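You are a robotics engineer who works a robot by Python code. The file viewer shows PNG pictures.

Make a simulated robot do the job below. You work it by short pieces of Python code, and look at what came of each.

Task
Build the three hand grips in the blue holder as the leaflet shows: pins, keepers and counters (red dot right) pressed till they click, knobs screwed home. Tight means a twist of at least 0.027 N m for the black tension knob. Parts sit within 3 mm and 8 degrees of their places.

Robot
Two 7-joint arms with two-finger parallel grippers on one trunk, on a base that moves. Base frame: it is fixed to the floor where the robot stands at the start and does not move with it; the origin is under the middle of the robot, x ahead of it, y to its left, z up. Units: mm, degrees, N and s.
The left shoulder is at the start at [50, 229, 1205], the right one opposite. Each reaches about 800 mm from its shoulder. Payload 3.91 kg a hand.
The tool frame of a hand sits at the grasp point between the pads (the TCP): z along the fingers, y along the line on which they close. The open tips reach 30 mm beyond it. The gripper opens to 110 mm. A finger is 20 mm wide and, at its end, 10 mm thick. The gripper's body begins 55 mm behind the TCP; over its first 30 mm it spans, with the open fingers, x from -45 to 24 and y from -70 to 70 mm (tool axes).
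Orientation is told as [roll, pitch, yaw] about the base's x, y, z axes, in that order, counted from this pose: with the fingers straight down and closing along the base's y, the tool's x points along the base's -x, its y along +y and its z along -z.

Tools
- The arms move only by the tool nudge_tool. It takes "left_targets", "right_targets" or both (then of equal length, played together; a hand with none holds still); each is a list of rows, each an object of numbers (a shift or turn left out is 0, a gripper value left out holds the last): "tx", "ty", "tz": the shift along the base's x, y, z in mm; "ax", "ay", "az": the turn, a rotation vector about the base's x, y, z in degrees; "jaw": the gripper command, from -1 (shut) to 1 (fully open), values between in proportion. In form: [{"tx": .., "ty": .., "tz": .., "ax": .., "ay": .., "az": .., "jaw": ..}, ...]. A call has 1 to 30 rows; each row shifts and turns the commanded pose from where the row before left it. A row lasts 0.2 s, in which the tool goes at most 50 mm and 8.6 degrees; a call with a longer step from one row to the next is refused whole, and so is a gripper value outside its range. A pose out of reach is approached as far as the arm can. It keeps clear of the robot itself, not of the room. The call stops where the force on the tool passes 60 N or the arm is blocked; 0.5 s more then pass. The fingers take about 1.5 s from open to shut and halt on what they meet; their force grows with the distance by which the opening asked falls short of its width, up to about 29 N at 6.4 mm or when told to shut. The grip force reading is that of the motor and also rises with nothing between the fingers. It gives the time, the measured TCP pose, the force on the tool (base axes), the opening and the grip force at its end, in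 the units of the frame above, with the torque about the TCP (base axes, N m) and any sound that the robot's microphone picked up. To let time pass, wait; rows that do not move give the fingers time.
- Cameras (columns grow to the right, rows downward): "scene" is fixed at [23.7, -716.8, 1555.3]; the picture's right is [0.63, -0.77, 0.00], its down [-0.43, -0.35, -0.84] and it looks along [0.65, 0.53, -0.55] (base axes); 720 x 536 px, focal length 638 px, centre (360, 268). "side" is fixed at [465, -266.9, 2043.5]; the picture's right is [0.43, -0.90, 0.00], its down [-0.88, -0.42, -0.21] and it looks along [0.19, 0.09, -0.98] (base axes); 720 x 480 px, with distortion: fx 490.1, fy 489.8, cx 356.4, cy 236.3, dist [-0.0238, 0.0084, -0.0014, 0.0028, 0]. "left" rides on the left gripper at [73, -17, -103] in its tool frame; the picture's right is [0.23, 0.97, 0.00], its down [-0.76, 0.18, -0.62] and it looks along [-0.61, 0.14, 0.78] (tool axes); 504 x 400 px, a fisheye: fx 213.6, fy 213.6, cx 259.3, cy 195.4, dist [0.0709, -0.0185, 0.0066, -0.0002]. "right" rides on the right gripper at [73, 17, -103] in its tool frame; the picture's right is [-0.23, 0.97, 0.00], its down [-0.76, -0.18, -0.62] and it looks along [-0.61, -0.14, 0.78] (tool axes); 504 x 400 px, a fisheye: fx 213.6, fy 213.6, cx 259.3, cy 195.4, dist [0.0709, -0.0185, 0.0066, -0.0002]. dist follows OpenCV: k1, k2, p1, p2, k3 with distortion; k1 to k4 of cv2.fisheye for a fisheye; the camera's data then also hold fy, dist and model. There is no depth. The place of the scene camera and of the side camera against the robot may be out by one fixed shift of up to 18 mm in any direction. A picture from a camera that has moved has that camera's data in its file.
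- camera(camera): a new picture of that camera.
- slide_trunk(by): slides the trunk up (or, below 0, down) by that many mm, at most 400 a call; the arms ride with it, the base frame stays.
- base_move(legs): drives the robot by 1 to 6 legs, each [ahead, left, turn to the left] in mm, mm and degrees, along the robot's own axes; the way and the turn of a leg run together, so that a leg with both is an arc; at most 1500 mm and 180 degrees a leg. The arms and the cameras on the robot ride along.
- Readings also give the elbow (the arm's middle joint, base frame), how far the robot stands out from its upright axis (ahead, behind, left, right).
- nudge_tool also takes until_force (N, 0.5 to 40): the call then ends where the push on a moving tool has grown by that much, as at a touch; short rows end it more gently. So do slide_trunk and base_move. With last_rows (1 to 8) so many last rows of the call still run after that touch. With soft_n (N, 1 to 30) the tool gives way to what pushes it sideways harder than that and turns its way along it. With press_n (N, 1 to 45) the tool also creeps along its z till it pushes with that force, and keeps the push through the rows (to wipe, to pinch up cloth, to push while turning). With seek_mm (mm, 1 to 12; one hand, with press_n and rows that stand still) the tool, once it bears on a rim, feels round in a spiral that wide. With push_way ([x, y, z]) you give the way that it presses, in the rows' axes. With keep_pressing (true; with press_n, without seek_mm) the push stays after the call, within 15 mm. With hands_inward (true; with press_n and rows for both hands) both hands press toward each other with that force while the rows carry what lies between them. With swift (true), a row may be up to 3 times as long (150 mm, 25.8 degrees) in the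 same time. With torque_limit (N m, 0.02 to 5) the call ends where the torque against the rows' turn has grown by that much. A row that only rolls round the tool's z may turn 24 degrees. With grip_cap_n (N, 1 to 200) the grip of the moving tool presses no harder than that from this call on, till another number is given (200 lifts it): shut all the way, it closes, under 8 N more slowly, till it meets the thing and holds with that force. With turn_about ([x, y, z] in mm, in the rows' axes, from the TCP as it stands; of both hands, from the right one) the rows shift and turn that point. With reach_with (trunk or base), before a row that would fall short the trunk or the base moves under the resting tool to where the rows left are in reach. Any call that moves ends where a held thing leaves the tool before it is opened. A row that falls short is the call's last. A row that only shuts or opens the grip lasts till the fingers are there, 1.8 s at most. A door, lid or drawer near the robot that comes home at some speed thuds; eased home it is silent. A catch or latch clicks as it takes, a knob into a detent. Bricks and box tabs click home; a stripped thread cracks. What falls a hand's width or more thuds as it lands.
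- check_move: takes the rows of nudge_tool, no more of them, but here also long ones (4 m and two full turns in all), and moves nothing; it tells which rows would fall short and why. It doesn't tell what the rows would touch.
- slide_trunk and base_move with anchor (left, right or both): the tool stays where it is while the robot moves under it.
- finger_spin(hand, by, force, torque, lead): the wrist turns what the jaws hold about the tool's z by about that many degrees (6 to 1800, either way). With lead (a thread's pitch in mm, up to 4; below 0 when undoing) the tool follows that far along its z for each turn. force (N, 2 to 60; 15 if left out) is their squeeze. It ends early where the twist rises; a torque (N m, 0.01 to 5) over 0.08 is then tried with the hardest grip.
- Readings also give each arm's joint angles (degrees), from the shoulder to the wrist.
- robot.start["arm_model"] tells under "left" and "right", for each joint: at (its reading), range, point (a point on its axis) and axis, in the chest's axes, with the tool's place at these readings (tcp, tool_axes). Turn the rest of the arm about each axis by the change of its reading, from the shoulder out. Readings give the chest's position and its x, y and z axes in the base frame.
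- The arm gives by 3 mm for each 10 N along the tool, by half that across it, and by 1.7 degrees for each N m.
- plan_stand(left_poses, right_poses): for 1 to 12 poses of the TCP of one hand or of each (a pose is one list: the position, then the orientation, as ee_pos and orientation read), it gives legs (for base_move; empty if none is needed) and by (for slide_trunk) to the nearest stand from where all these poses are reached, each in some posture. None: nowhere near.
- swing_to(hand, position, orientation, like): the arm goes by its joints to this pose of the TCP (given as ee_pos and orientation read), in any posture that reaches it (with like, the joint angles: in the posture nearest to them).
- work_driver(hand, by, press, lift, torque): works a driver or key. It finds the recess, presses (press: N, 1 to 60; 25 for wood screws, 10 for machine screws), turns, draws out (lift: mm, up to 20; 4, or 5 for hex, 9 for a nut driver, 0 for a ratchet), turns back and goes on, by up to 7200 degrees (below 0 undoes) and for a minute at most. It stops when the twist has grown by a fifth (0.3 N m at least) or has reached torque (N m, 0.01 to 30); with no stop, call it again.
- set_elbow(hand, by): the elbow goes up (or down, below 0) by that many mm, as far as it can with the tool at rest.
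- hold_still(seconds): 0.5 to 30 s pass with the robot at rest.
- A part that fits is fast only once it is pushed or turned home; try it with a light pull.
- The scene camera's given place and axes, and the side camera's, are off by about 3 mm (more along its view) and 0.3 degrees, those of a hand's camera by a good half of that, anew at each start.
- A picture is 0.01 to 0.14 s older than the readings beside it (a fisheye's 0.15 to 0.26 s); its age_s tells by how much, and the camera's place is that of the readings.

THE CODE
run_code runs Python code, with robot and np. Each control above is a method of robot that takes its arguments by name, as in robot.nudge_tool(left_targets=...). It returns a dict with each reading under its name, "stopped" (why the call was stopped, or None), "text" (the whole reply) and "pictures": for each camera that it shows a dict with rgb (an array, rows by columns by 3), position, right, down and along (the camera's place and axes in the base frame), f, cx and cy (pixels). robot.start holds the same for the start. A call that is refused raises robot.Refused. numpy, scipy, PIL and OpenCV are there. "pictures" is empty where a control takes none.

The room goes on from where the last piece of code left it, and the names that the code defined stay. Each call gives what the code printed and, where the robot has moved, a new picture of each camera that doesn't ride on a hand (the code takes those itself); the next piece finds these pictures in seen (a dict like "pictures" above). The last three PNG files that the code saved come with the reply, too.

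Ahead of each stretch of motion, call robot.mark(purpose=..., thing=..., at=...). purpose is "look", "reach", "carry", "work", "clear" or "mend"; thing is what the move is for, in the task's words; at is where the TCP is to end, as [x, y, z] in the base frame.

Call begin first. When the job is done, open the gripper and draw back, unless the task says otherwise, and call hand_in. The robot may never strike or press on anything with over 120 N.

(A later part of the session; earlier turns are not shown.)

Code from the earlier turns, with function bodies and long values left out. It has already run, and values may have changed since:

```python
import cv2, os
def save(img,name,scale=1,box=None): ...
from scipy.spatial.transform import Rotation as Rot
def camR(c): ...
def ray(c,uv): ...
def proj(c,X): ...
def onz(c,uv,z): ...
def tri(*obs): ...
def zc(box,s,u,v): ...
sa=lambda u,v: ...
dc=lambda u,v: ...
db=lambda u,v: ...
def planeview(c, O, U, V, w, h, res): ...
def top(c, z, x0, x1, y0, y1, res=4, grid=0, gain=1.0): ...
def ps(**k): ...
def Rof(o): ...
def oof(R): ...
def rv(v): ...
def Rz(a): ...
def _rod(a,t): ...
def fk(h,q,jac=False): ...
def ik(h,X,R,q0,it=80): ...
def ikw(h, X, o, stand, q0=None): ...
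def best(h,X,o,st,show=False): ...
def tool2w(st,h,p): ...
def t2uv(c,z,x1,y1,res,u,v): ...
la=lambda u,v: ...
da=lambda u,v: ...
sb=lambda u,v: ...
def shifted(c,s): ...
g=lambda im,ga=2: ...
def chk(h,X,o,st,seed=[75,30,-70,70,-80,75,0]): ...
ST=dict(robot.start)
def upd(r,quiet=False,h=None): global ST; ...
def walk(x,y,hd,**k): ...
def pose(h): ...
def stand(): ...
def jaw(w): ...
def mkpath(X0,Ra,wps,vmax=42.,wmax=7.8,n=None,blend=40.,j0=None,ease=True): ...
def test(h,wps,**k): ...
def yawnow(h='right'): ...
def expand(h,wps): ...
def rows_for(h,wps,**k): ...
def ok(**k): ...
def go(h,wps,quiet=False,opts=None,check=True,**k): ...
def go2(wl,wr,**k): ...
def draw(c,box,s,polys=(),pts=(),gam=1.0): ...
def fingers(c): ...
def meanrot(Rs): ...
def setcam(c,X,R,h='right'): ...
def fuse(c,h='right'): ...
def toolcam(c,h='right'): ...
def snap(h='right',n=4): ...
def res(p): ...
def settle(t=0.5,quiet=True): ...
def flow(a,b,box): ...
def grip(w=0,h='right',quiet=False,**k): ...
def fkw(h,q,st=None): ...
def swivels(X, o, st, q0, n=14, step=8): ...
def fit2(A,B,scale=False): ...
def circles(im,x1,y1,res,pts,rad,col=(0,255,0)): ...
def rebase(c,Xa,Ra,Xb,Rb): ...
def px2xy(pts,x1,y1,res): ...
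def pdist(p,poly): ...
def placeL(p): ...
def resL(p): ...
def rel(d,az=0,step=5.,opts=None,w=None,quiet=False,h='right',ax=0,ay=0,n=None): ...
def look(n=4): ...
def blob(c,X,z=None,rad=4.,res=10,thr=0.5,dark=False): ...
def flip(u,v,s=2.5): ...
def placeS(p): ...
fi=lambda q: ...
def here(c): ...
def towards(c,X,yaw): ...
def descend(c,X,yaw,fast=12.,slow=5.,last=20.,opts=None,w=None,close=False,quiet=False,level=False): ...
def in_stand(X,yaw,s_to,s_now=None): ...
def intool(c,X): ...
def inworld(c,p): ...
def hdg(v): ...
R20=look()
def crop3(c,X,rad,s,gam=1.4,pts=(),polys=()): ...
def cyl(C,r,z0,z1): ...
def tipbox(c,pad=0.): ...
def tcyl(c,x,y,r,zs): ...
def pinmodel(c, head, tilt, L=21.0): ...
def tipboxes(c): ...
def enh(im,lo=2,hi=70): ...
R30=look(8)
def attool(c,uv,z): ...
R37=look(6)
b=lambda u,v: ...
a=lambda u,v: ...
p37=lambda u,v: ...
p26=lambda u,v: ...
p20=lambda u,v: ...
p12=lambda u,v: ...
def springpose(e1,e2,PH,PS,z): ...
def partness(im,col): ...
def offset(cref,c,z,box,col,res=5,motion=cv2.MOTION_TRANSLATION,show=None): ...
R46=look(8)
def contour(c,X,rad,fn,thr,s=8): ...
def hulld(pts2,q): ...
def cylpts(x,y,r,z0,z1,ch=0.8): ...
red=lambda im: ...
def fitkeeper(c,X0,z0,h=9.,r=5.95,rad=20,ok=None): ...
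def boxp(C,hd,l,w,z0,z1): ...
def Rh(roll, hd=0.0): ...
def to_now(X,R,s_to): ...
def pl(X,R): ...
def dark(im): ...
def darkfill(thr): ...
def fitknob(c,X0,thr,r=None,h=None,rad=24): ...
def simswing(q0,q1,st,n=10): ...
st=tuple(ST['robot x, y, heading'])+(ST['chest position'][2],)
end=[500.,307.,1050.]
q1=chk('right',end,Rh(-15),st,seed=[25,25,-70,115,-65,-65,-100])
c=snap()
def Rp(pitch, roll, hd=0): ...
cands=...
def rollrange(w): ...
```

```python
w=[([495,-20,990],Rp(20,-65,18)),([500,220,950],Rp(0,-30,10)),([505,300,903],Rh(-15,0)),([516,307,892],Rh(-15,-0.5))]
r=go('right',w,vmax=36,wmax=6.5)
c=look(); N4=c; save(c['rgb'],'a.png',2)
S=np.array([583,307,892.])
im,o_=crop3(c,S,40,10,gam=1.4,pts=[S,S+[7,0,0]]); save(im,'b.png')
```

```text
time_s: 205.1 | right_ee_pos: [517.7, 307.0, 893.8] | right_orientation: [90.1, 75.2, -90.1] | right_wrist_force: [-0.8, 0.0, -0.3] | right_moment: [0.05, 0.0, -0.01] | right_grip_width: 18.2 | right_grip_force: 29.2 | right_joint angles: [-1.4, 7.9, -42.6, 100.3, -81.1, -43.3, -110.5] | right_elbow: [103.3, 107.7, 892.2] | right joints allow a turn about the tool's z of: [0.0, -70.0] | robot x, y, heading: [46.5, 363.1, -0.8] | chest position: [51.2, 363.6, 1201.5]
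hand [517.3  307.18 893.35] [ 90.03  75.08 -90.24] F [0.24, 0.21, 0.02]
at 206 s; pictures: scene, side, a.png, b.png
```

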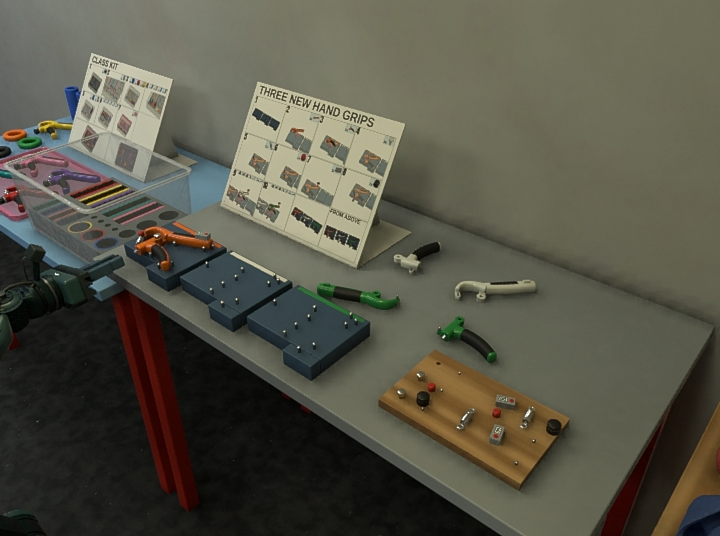

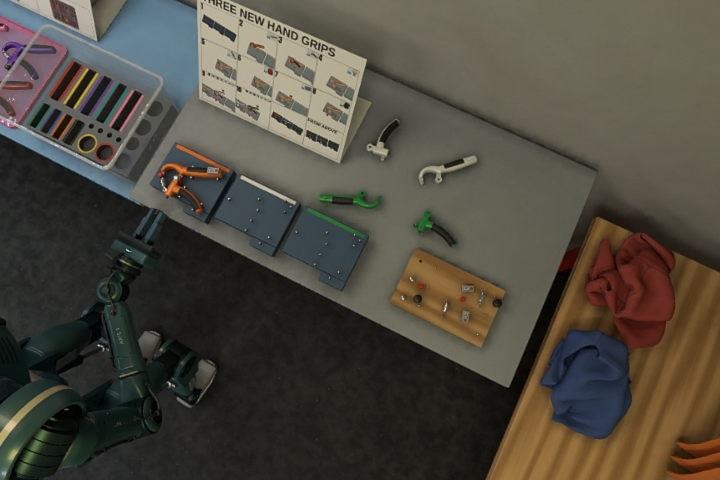

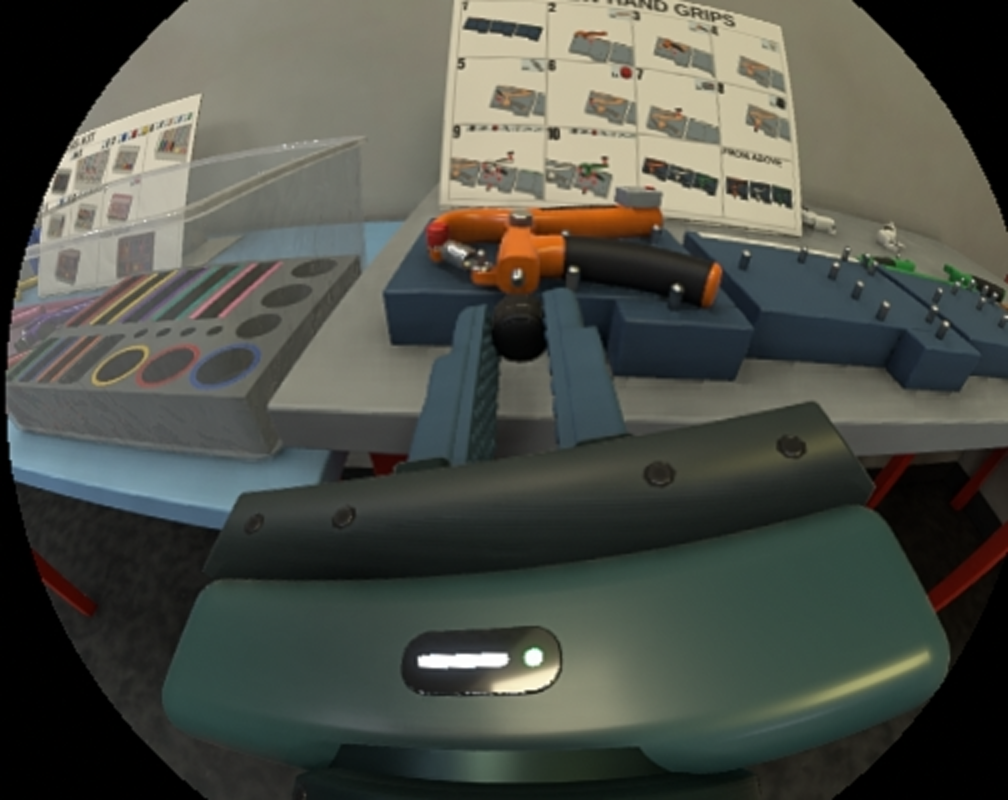

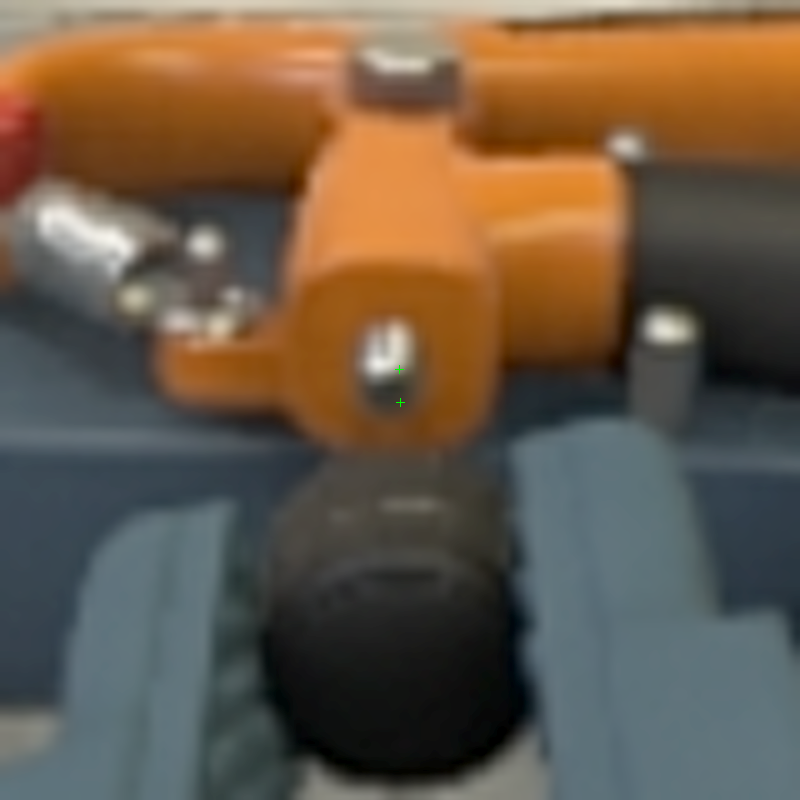

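```python
for pre in ([],[dict(tx=32.)],[dict(tx=39.)]):
    print(pre,robot.check_move(right_targets=pre+[dict(ax=20.) for i in range(15)])['text'])
tip=zc(o_,10,389,387); print(tip)
def onx(c,uv,x):
    d=ray(c,uv)[0]; return c['position']+d*(x-c['position'][0])/d[0]
for x in (581,583,585): print(onx(N4,tip,x))
print(onx(N4,zc(o_,10,391,357),590))
for cc,oo,uv in ((R20,(185,81),(170,289)),(R30,(184,123),(635-480,279)),(R37,(183,127),(1143-960,253)),(R46,(252,158),(200,772-480))):
    print(tri((N4,tip),(cc,zc(oo,10,*uv))))
```

```text
[] right hand would fall short: row 15 (row 15: the arm would meet the robot's body; short by 0.0 mm and 18.0 degrees; another posture of the arm reaches the last pose; with reach_with the robot looks for a place from which the rows are in reach)
[{'tx': 32.0}] right hand would fall short: row 16 (row 16: the arm would meet the robot's body; short by 0.0 mm and 18.0 degrees; another posture of the arm reaches the last pose; with reach_with the robot looks for a place from which the rows are in reach)
[{'tx': 39.0}] right hand would fall short: row 16 (row 16: the arm would meet the robot's body; short by 0.0 mm and 18.0 degrees; another posture of the arm reaches the last pose; with reach_with the robot looks for a place from which the rows are in reach)
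(258.45, 140.25)
[581.   307.98 894.25]
[583.   307.95 893.36]
[585.   307.92 892.48]
[590.   307.75 893.16]
(array([584.07, 307.52, 892.94]), [0.4, 0.4])
(array([582.67, 307.37, 893.75]), [0.6, 0.6])
(array([585.51, 307.66, 892.36]), [0.3, 0.3])
(array([584.71, 307.77, 892.67]), [0.2, 0.2])
at 206 s; pictures: scene, side
```

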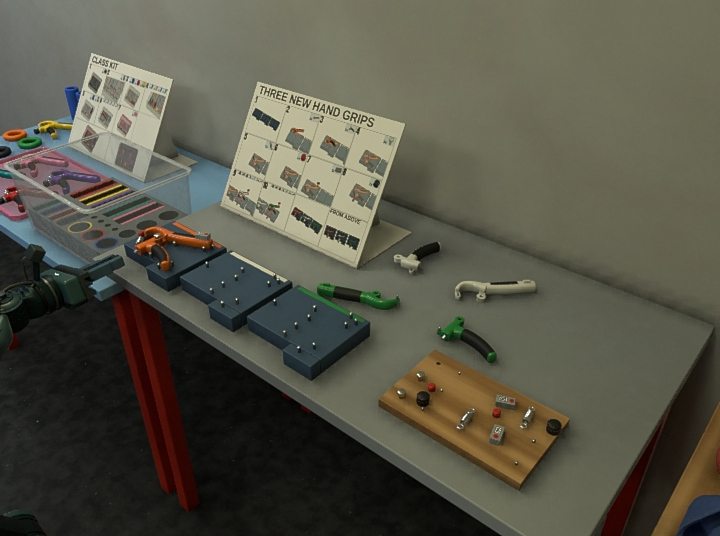

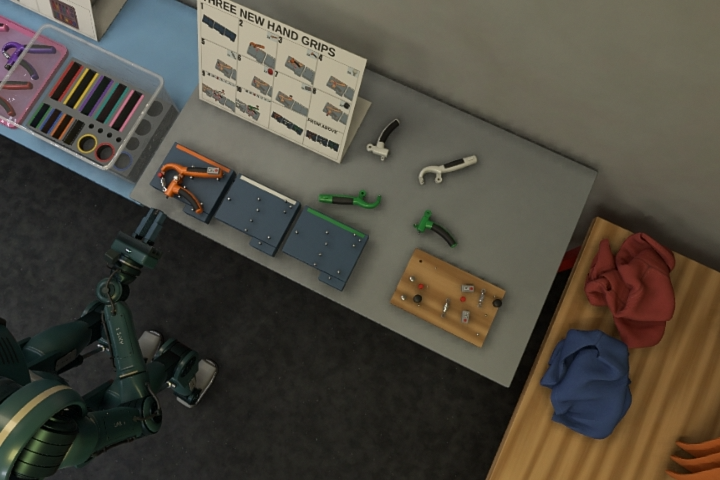

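```python
S=np.array([584.,307.85,893.0]); KNt=np.array([-0.2,-0.4,33.8])
tgt=S-[3,0,0]-N4['R']@KNt; d=tgt-N4['X']; print(tgt,d)
rows=[dict(tx=d[0]*f,ty=d[1]*g_,tz=d[2]*g_) for f,g_ in ((0.2,0.5),(0.3,0.5),(0.25,0),(0.15,0),(0.1,0))]
r=upd(robot.nudge_tool(right_targets=[{k:float(v) for k,v in r_.items()} for r_ in rows]),h='right')
c=look(); N5=c; print(inworld(c,KNt))
def xview(c,x,y0,y1,z0,z1,res=10,grid=5,gain=1.3):
    im=planeview(c,[x,y1,z1],[0,-1,0],[0,0,-1],y1-y0,z1-z0,res); im=np.ascontiguousarray(g(im,gain)); ov=im.copy()
    for z in np.arange(np.ceil(z0/grid)*grid,z1,grid):
        r=int(round((z1-z)*res)); cv2.line(ov,(0,r),(im.shape[1],r),(0,255,255),1); cv2.putText(im,'%d'%z,(2,r-2),0,0.4,(255,255,0),1)
    for y in np.arange(np.ceil(y0/grid)*grid,y1,grid):
        q=int(round((y1-y)*res)); cv2.line(ov,(q,0),(q,im.shape[0]),(0,255,255),1); cv2.putText(im,'%d'%y,(q+2,12),0,0.4,(255,255,0),1)
    return cv2.addWeighted(ov,0.25,im,0.75,0)
save(np.hstack([xview(cc,591,275,340,870,925) for cc in (N4,N5)]),'a.png')
```

```text
[547.2  307.67 893.29] [29.9   0.49 -0.06]
time_s: 206.9 | right_ee_pos: [545.2, 307.5, 890.3] | right_orientation: [90.1, 75.0, -90.2] | right_wrist_force: [-0.9, -0.4, 0.1] | right_moment: [0.0, 0.01, -0.02] | right_grip_width: 18.2 | right_grip_force: 29.1 | right_joint angles: [2.7, 6.5, -41.3, 95.6, -79.6, -41.6, -110.0] | right_elbow: [128.5, 113.6, 893.8] | right joints allow a turn about the tool's z of: [40.0, -70.0] | robot x, y, heading: [46.5, 363.1, -0.8] | chest position: [51.2, 363.7, 1201.5]
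hand [545.22 307.18 891.06] [ 89.87  75.05 -90.36] F [-0.09, -0.33, -0.03]
[579.02 307.38 890.75]
at 207 s; pictures: scene, side, a.png
```

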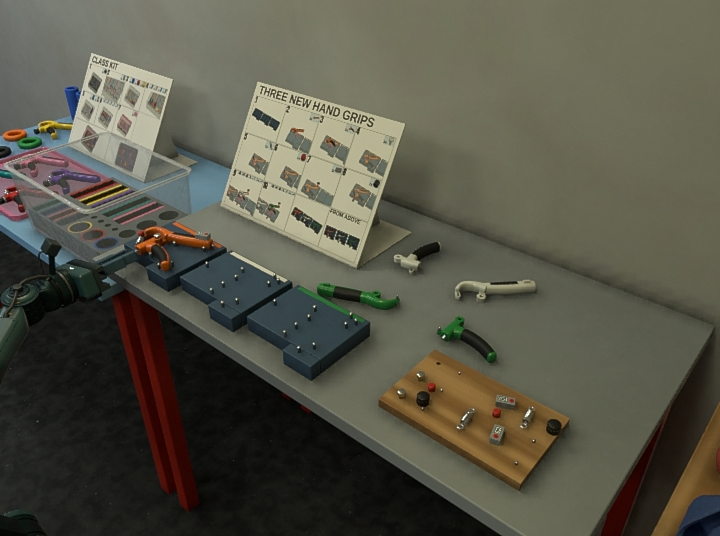

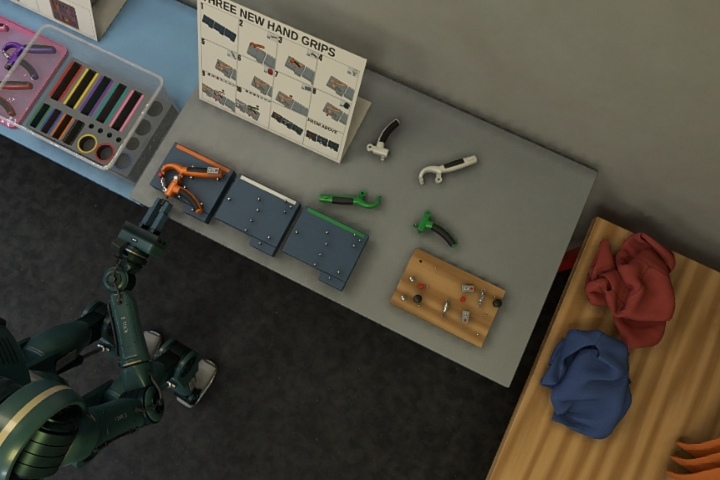

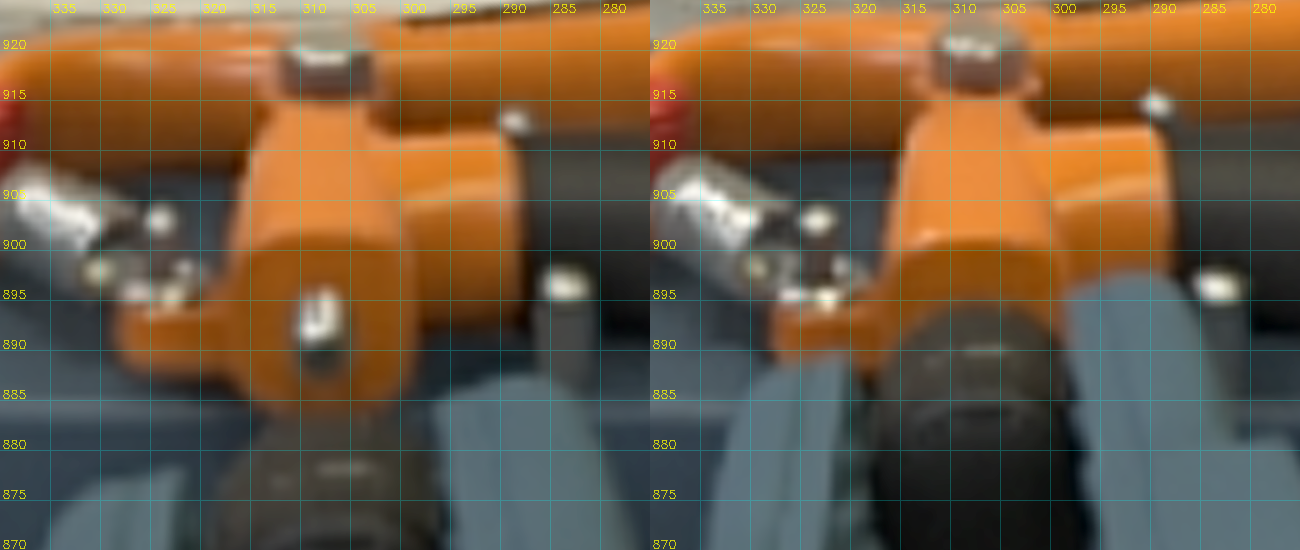

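```python
robot.mark(purpose='work',thing='knob',at=[557.,307.5,892.8])
ST.pop('heard',None)
rows=[dict(tx=1.,ty=0.2,tz=1.9)]+[dict(tx=1.3) for i in range(9)]
r=upd(robot.nudge_tool(right_targets=rows,until_force=3),h='right')
c=look(); N6=c; print(inworld(c,KNt))
save(np.hstack([xview(cc,591,275,340,870,925) for cc in (N4,N6)]),'a.png')
```

```text
time_s: 209.9 | right_ee_pos: [553.7, 306.5, 893.4] | right_orientation: [89.8, 75.2, -90.6] | right_wrist_force: [-0.7, 0.2, -1.8] | right_moment: [0.01, 0.01, -0.06] | right_grip_width: 18.2 | right_grip_force: 29.2 | right_joint angles: [3.9, 5.9, -40.8, 94.6, -78.6, -41.2, -110.6] | right_elbow: [137.4, 113.1, 895.7] | right joints allow a turn about the tool's z of: [40.0, -70.0] | robot x, y, heading: [46.5, 363.1, -0.8] | chest position: [51.2, 363.6, 1201.4] | stopped in row 10 (right hand): the force on the tool changed by as much as was asked; the commanded pose now lies on the row's line, as far along as the tool got
hand [554.55 307.26 892.98] [ 89.73  75.13 -90.64] F [-0.25, -0.34, -0.49]
[588.35 307.38 892.64]
at 210 s; pictures: scene, side, a.png
```

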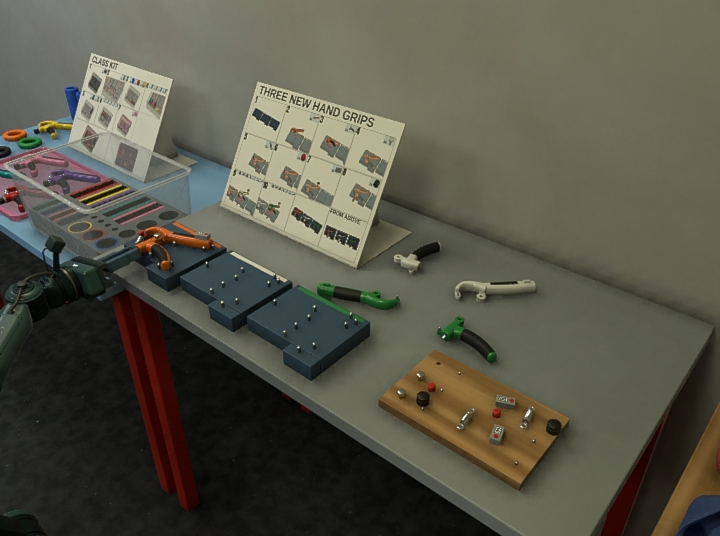

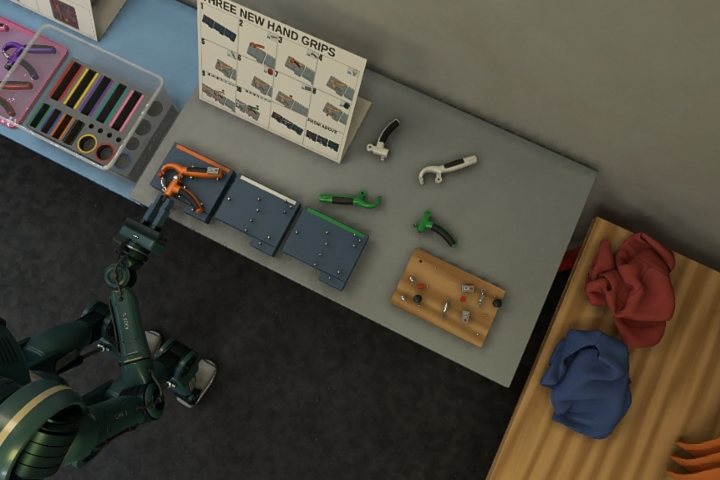

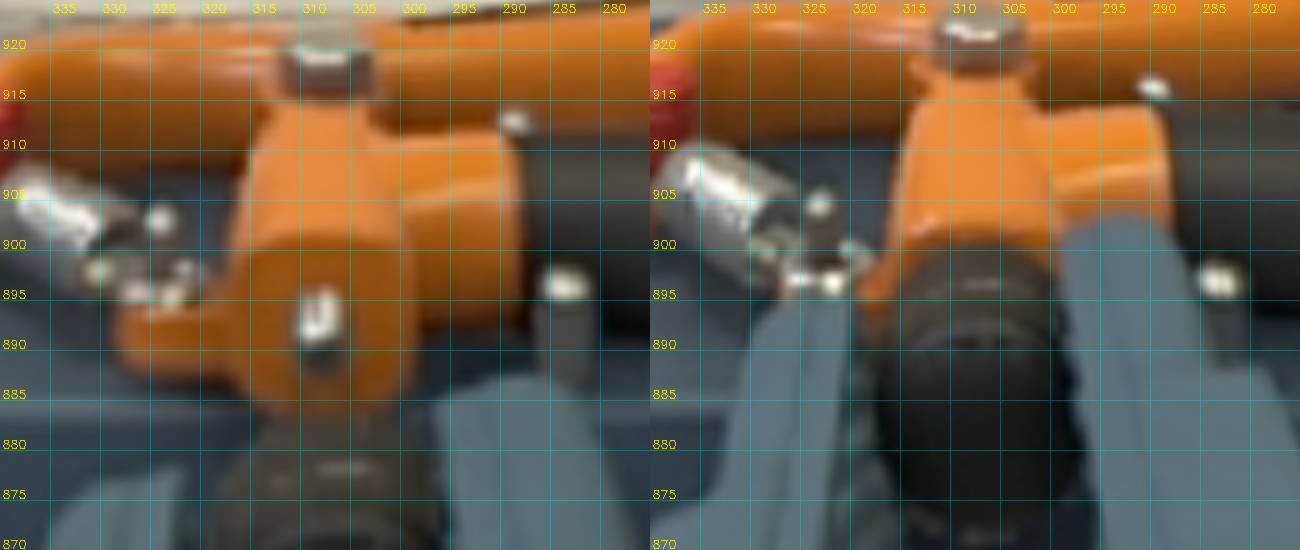

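```python
def roll(total,step=20.,**k):
    X,R=pose('right'); a=R[:,2]; n=int(np.ceil(abs(total)/step)); s_=total/n
    rows=[dict(ax=float(a[0]*s_),ay=float(a[1]*s_),az=float(a[2]*s_)) for i in range(n)]
    r=upd(robot.nudge_tool(right_targets=rows,**k),h='right')
    if r['stopped']: print('STOPPED',r['stopped'])
    return r
r=roll(100,step=12.5,press_n=4,torque_limit=0.08)
c=snap(); N7=c; print(inworld(c,KNt))
im,o_=crop3(c,inworld(c,[0,0,36]),40,10,gam=1.5); save(im,'a.png')
```

```text
time_s: 212.4 | right_ee_pos: [554.1, 307.0, 893.6] | right_orientation: [-89.9, 5.3, 89.6] | right_wrist_force: [-4.1, 0.5, -0.7] | right_moment: [0.0, 0.03, -0.08] | right_grip_width: 18.2 | right_grip_force: 29.5 | right_joint angles: [0.9, 2.0, -35.9, 94.6, -81.8, -36.2, -12.6] | right_elbow: [119.6, 134.3, 892.0] | right joints allow a turn about the tool's z of: [0.0, -170.0] | the right forearm leant on something, up to 9 N | robot x, y, heading: [46.5, 363.2, -0.8] | chest position: [50.8, 363.9, 1201.2]
[587.86 308.58 893.98]
at 212 s; pictures: scene, side, a.png
```

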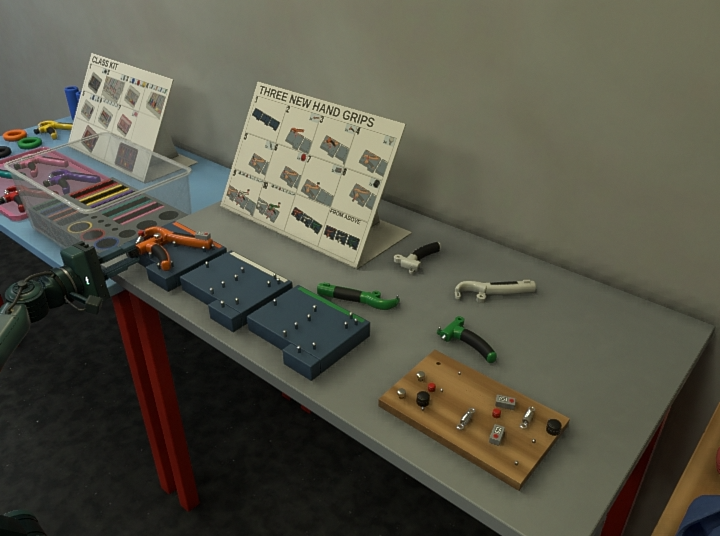

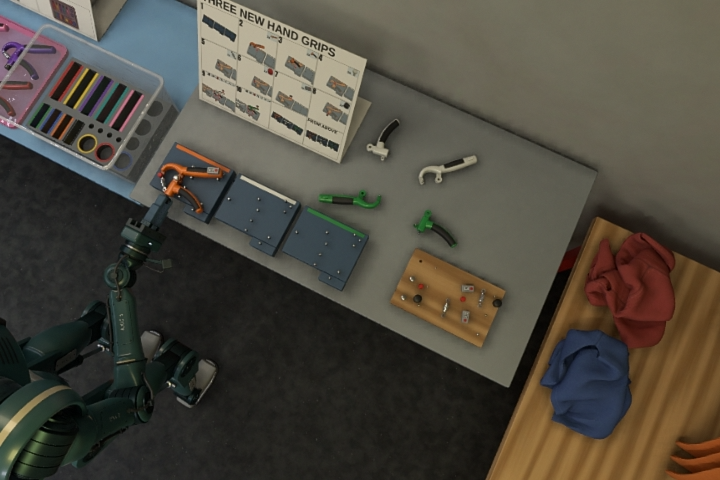

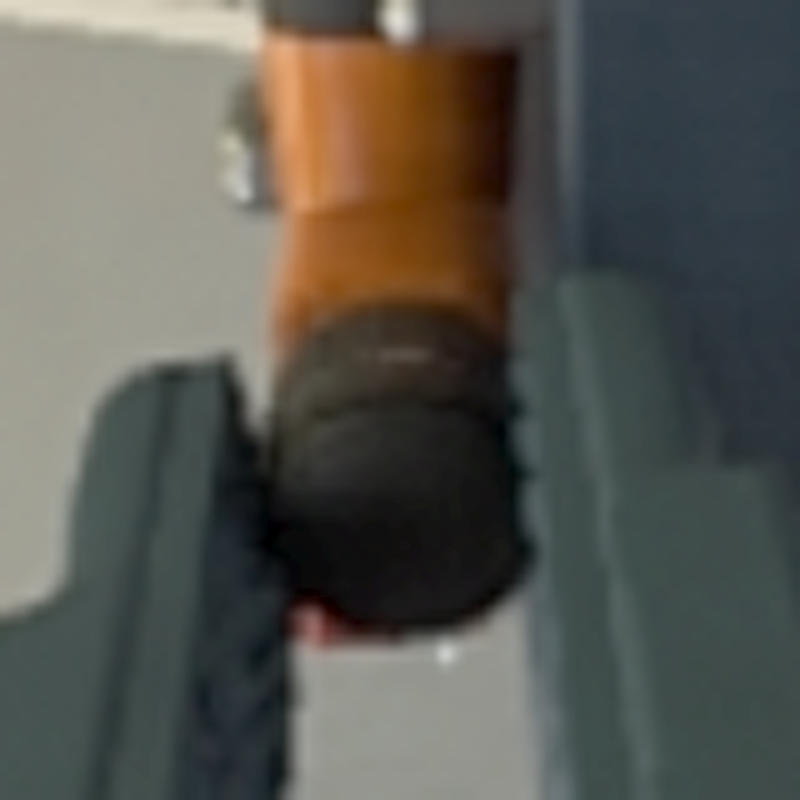

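```python
robot.mark(purpose='mend',thing='knob',at=[554.,307.,893.5])
r=upd(robot.set_elbow(hand='right',by=60.),h='right')
c=snap(); N8=c; print(inworld(c,KNt))
im,o_=crop3(c,inworld(c,[0,0,36]),40,10,gam=1.5); save(im,'a.png')
```

```text
time_s: 213.9 | right_ee_pos: [555.4, 309.0, 893.2] | right_orientation: [-89.9, 5.0, 89.6] | right_wrist_force: [-2.3, 0.7, -0.8] | right_moment: [-0.03, -0.01, -0.05] | right_grip_width: 18.2 | right_grip_force: 28.8 | right_joint angles: [32.0, 21.9, -78.8, 94.6, -56.7, -71.4, 3.6] | right_elbow: [255.4, 34.9, 952.1] | the right forearm leant on something, up to 11 N | robot x, y, heading: [46.5, 363.1, -0.8] | chest position: [51.0, 364.5, 1201.5]
[588.99 309.7  894.04]
at 214 s; pictures: scene, side, a.png
```

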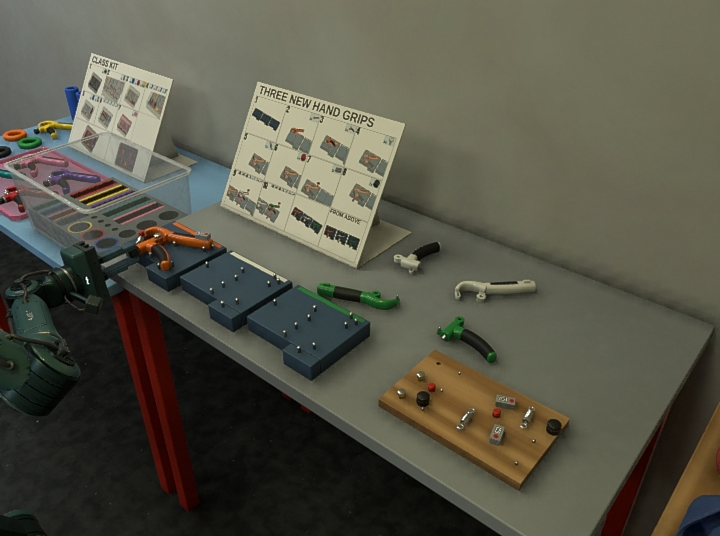

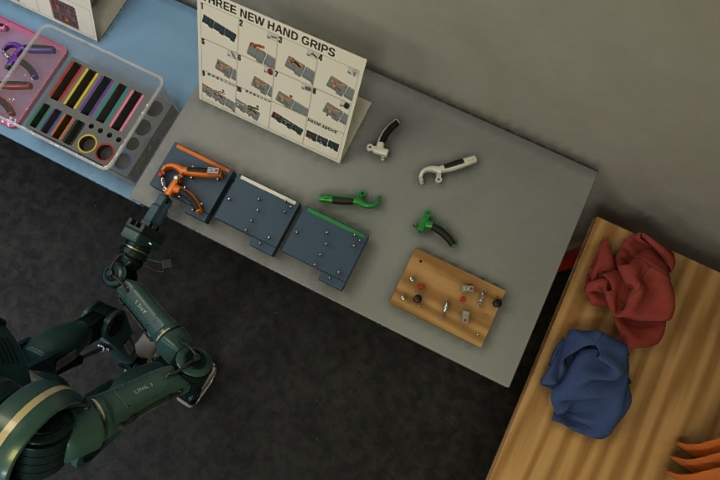

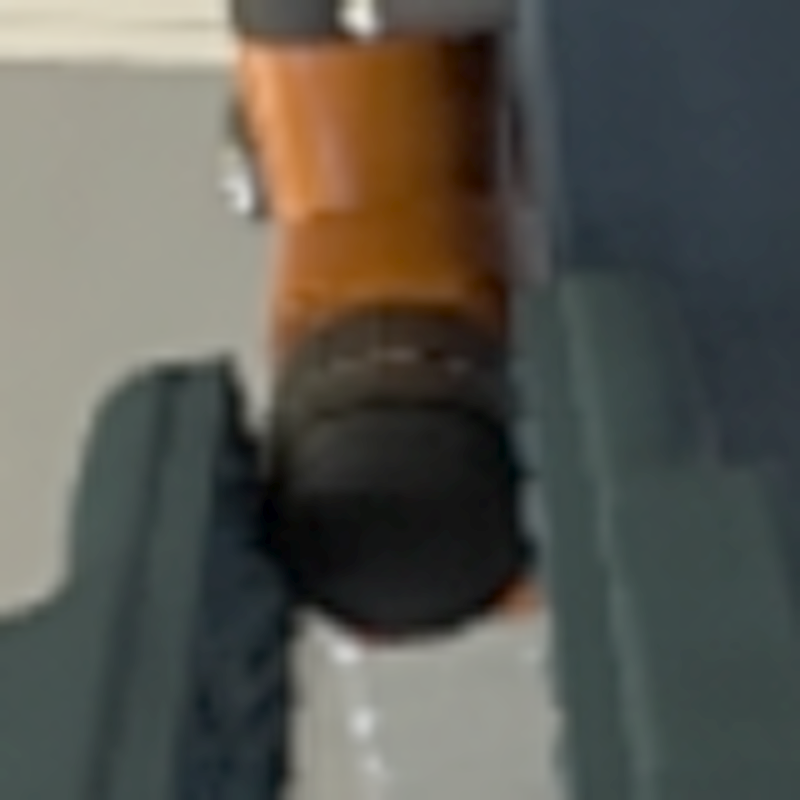

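```python
upd(robot.hold_still(seconds=0.5),h='right'); c=snap(); N8=c; print(inworld(c,KNt))
im,o_=crop3(c,inworld(c,[0,0,36]),40,10,gam=1.5); save(im,'a.png'); save(c['rgb'],'b.png',2)
```

```text
time_s: 214.4 | right_ee_pos: [555.4, 309.0, 893.2] | right_orientation: [-89.9, 5.0, 89.6] | right_wrist_force: [-2.3, 0.4, -0.8] | right_mean force: [-2.38, -0.02, 0.01] | right_moment: [-0.01, 0.03, -0.05] | right_grip_width: 18.2 | right_grip_force: 29.4 | right_joint angles: [32.0, 21.9, -78.8, 94.6, -56.6, -71.4, 3.6] | right_elbow: [255.4, 34.9, 952.1] | robot x, y, heading: [46.5, 363.1, -0.8] | chest position: [50.9, 364.5, 1201.6]
[588.99 309.65 894.07]
at 214 s; pictures: scene, side, a.png, b.png
```

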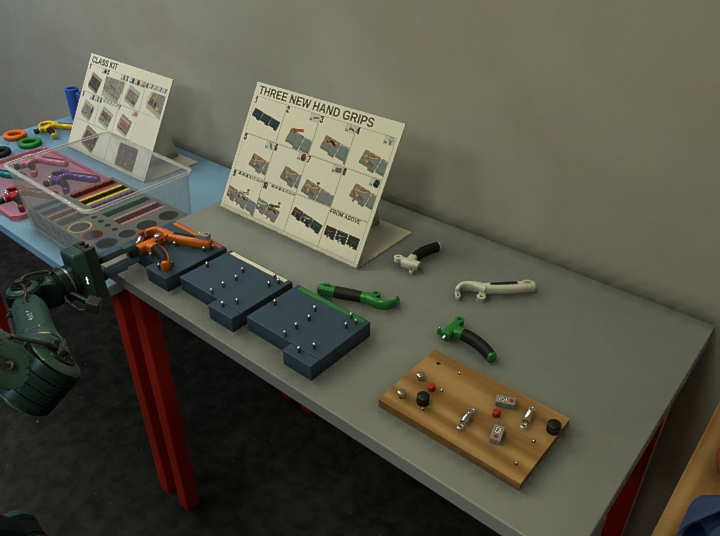

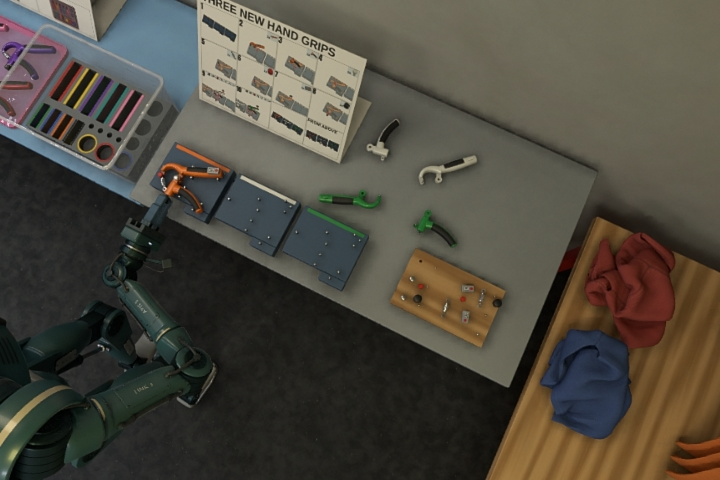

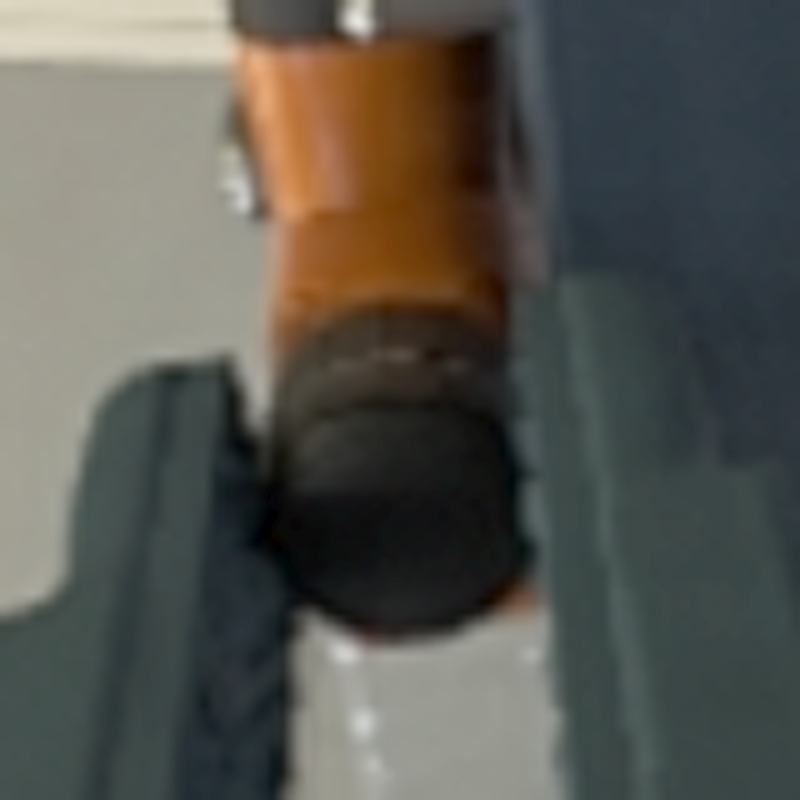

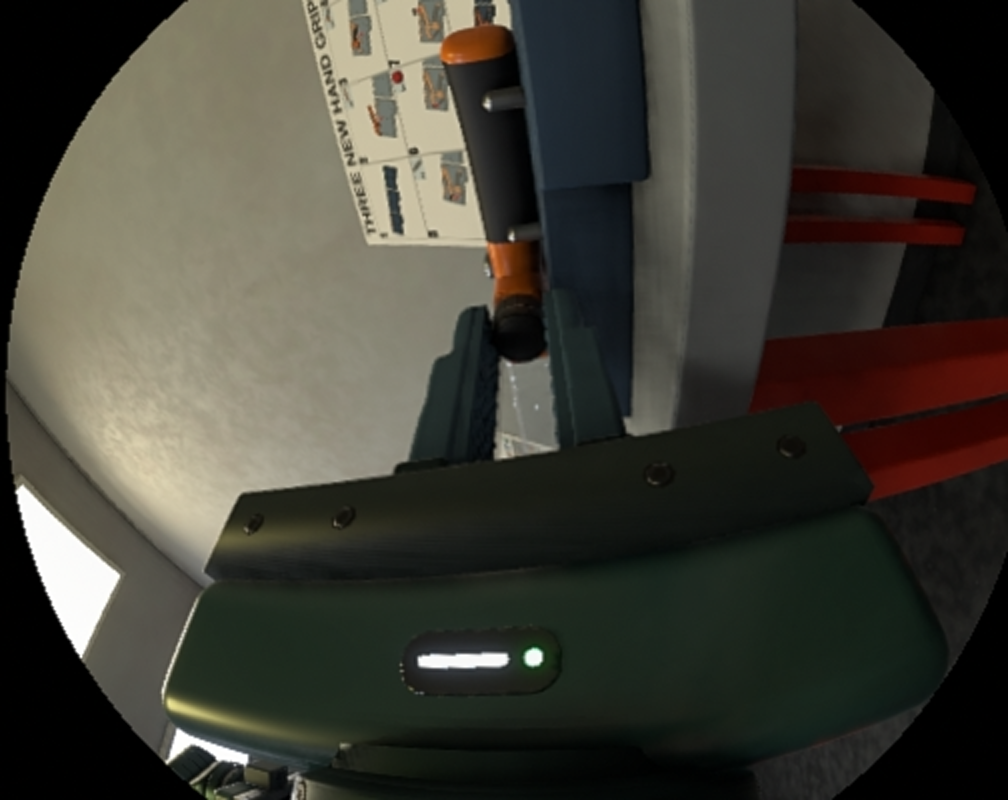

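```python
robot.mark(purpose='work',thing='knob',at=[557.,307.5,892.8])
r=roll(150,step=15,press_n=4,torque_limit=0.08)
r=upd(robot.nudge_tool(right_targets=[dict(tx=-0.7) for i in range(6)],until_force=6),h='right')
c=look(); N9=c; print(inworld(c,KNt))
im,o_=crop3(c,inworld(c,[0,0,36]),40,10,gam=1.5); save(im,'a.png')
```

```text
time_s: 216.9 | right_ee_pos: [555.2, 308.7, 894.4] | right_orientation: [89.8, -35.1, -90.4] | right_wrist_force: [-4.8, -0.3, -0.1] | right_moment: [0.01, 0.01, -0.15] | right_grip_width: 18.2 | right_grip_force: 29.3 | right_joint angles: [11.3, 12.6, -51.3, 94.6, -71.5, -51.1, 142.3] | right_elbow: [166.4, 84.2, 904.8] | right joints allow a turn about the tool's z of: [30.0, -360.0] | robot x, y, heading: [46.5, 363.1, -0.8] | chest position: [50.8, 364.5, 1201.6]
time_s: 218.3 | right_ee_pos: [555.1, 308.1, 895.9] | right_orientation: [89.9, -35.3, -90.1] | right_wrist_force: [1.8, -2.3, -1.9] | right_moment: [0.0, 0.06, 0.08] | right_grip_width: 18.2 | right_grip_force: 28.8 | right_joint angles: [11.0, 13.0, -51.3, 95.3, -71.6, -50.8, 142.1] | right_elbow: [168.8, 80.6, 905.9] | right joints allow a turn about the tool's z of: [30.0, -360.0] | robot x, y, heading: [46.5, 363.1, -0.8] | chest position: [51.5, 364.3, 1201.6]
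hand [553.12 307.67 895.69] [ 89.96 -35.32 -90.12] F [1.51, -1.39, -1.35]
[586.92 307.19 895.45]
at 219 s; pictures: scene, side, a.png
```

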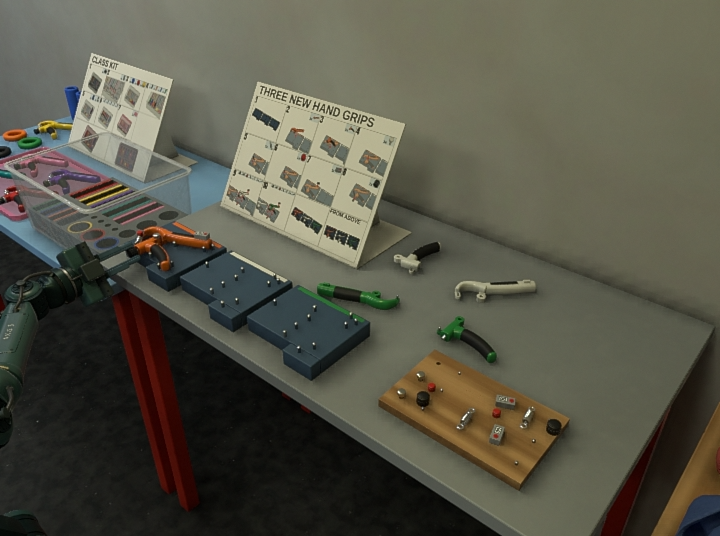

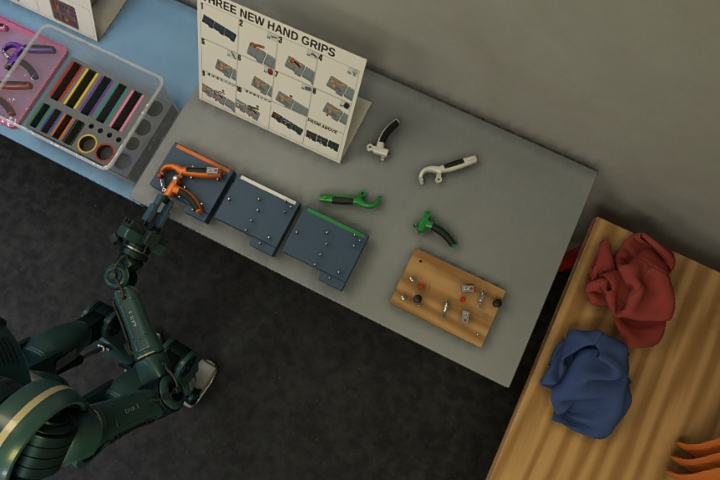

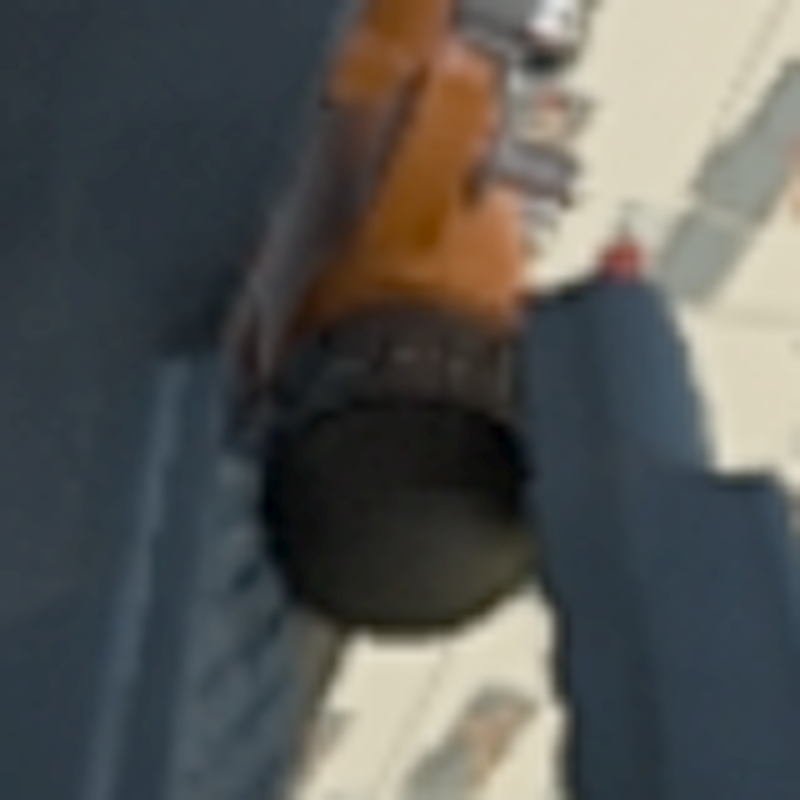

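```python
r=upd(robot.nudge_tool(right_targets=[dict(tx=-0.7,tz=-1.3,ty=-0.3),dict(tx=-0.7,tz=-1.3,ty=-0.3),dict(tx=-0.7),dict(tx=0.),dict(tx=0.),dict(tx=0.)]),h='right')
c=snap(); N10=c; print(c['X'],inworld(c,KNt))
im,o_=crop3(c,inworld(c,[0,0,36]),40,10,gam=1.5); save(im,'a.png')
```

```text
time_s: 220.1 | right_ee_pos: [552.4, 307.3, 893.2] | right_orientation: [90.5, -35.3, -90.3] | right_wrist_force: [4.1, -0.3, 1.0] | right_mean force: [4.82, -0.59, 1.44] | right_moment: [-0.06, -0.09, 0.1] | right_grip_width: 18.2 | right_grip_force: 29.3 | right_joint angles: [10.8, 13.2, -51.5, 95.0, -72.7, -50.7, 143.2] | right_elbow: [168.6, 77.2, 903.3] | right joints allow a turn about the tool's z of: [30.0, -360.0] | robot x, y, heading: [46.5, 363.1, -0.8] | chest position: [51.5, 364.4, 1201.6]
[552.13 307.06 893.27] [585.93 306.64 893.29]
at 220 s; pictures: scene, side, a.png
```

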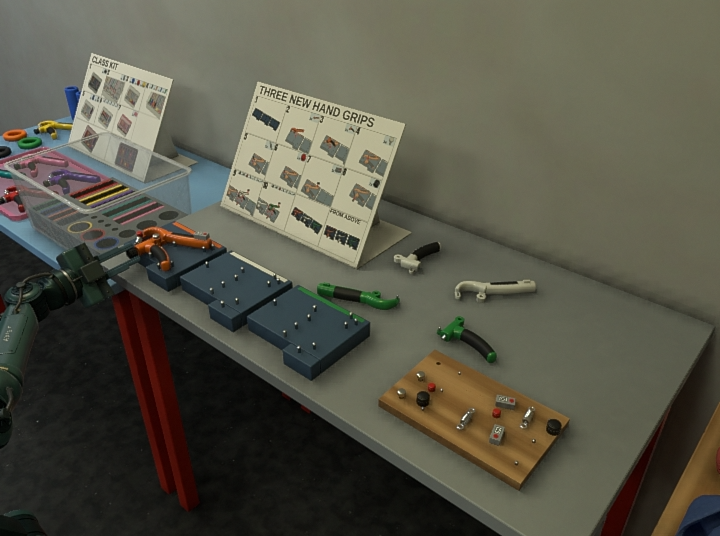

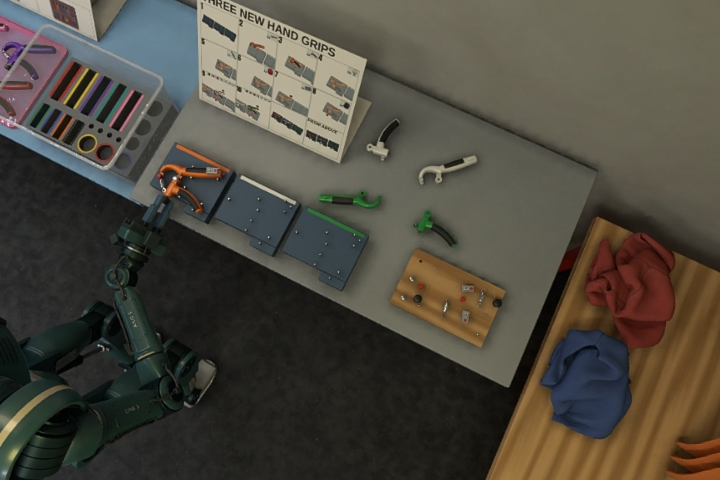

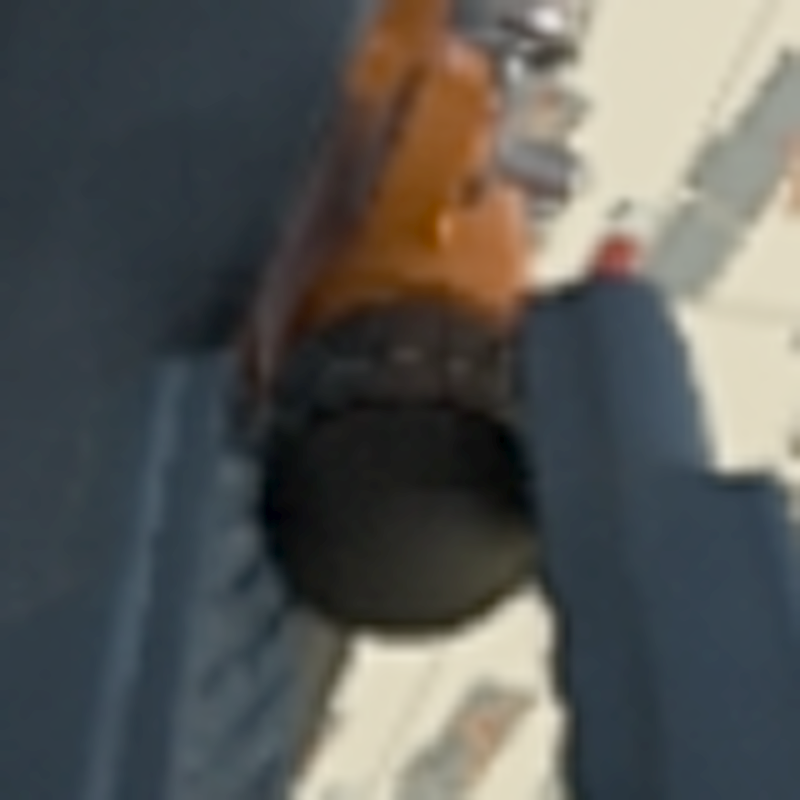

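```python
r=upd(robot.nudge_tool(right_targets=[dict(tx=1.2,tz=0.2),dict(tx=1.2)]),h='right',quiet=True)
r=robot.finger_spin(hand='right',by=1800.,force=12.,torque=0.045,lead=1.0); upd(r,quiet=True); print(r['text'])
c=look(); N11=c
im,o_=crop3(c,inworld(c,[0,0,36]),40,10,gam=1.5); save(im,'a.png'); save(c['rgb'],'b.png',2)
```

```text
time_s: 288.4
left_ee_pos: [411.0, 694.0, 1130.0]
left_orientation: [-0.2, 0.0, -21.8]
left_wrist_force: [0.6, -0.4, -0.5]
left_mean force: [0.0, -0.12, -0.16]
left_moment: [-0.01, 0.0, 0.0]
left_grip_width: 110.2
left_grip_force: 0.2
left_joint angles: [115.8, 75.4, -95.2, 118.6, -74.4, 104.1, -156.4]
left_elbow: [195.0, 886.1, 1243.7]
right_ee_pos: [558.1, 305.9, 892.4]
right_orientation: [90.5, -24.1, -90.3]
right_wrist_force: [0.2, -0.2, 0.6]
right_mean force: [0.17, 0.16, 0.14]
right_moment: [-0.01, 0.0, 0.01]
right_grip_width: 30.0
right_grip_force: 0.1
right_joint angles: [7.4, 9.5, -45.4, 94.1, -76.0, -45.1, 152.6]
right_elbow: [149.1, 95.3, 899.6]
trunk travel left (down, up): [-421.0, 82.0]
robot x, y, heading: [46.5, 363.1, -0.8]
stands out: [538.0, 295.0, 587.0, 332.0]
chest position: [51.2, 364.4, 1201.5]
chest axes: [[1.0, -0.0088, 0.0], [0.0088, 1.0, 0.0], [0.0, 0.0, 1.0]]
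fingers rolled: 1091.0
strokes: 7
hand [557.46 305.58 892.61] [ 90.42 -24.12 -90.32] F [-0.11, -0.06, -0.24]
at 289 s; pictures: scene, side, a.png, b.png
```

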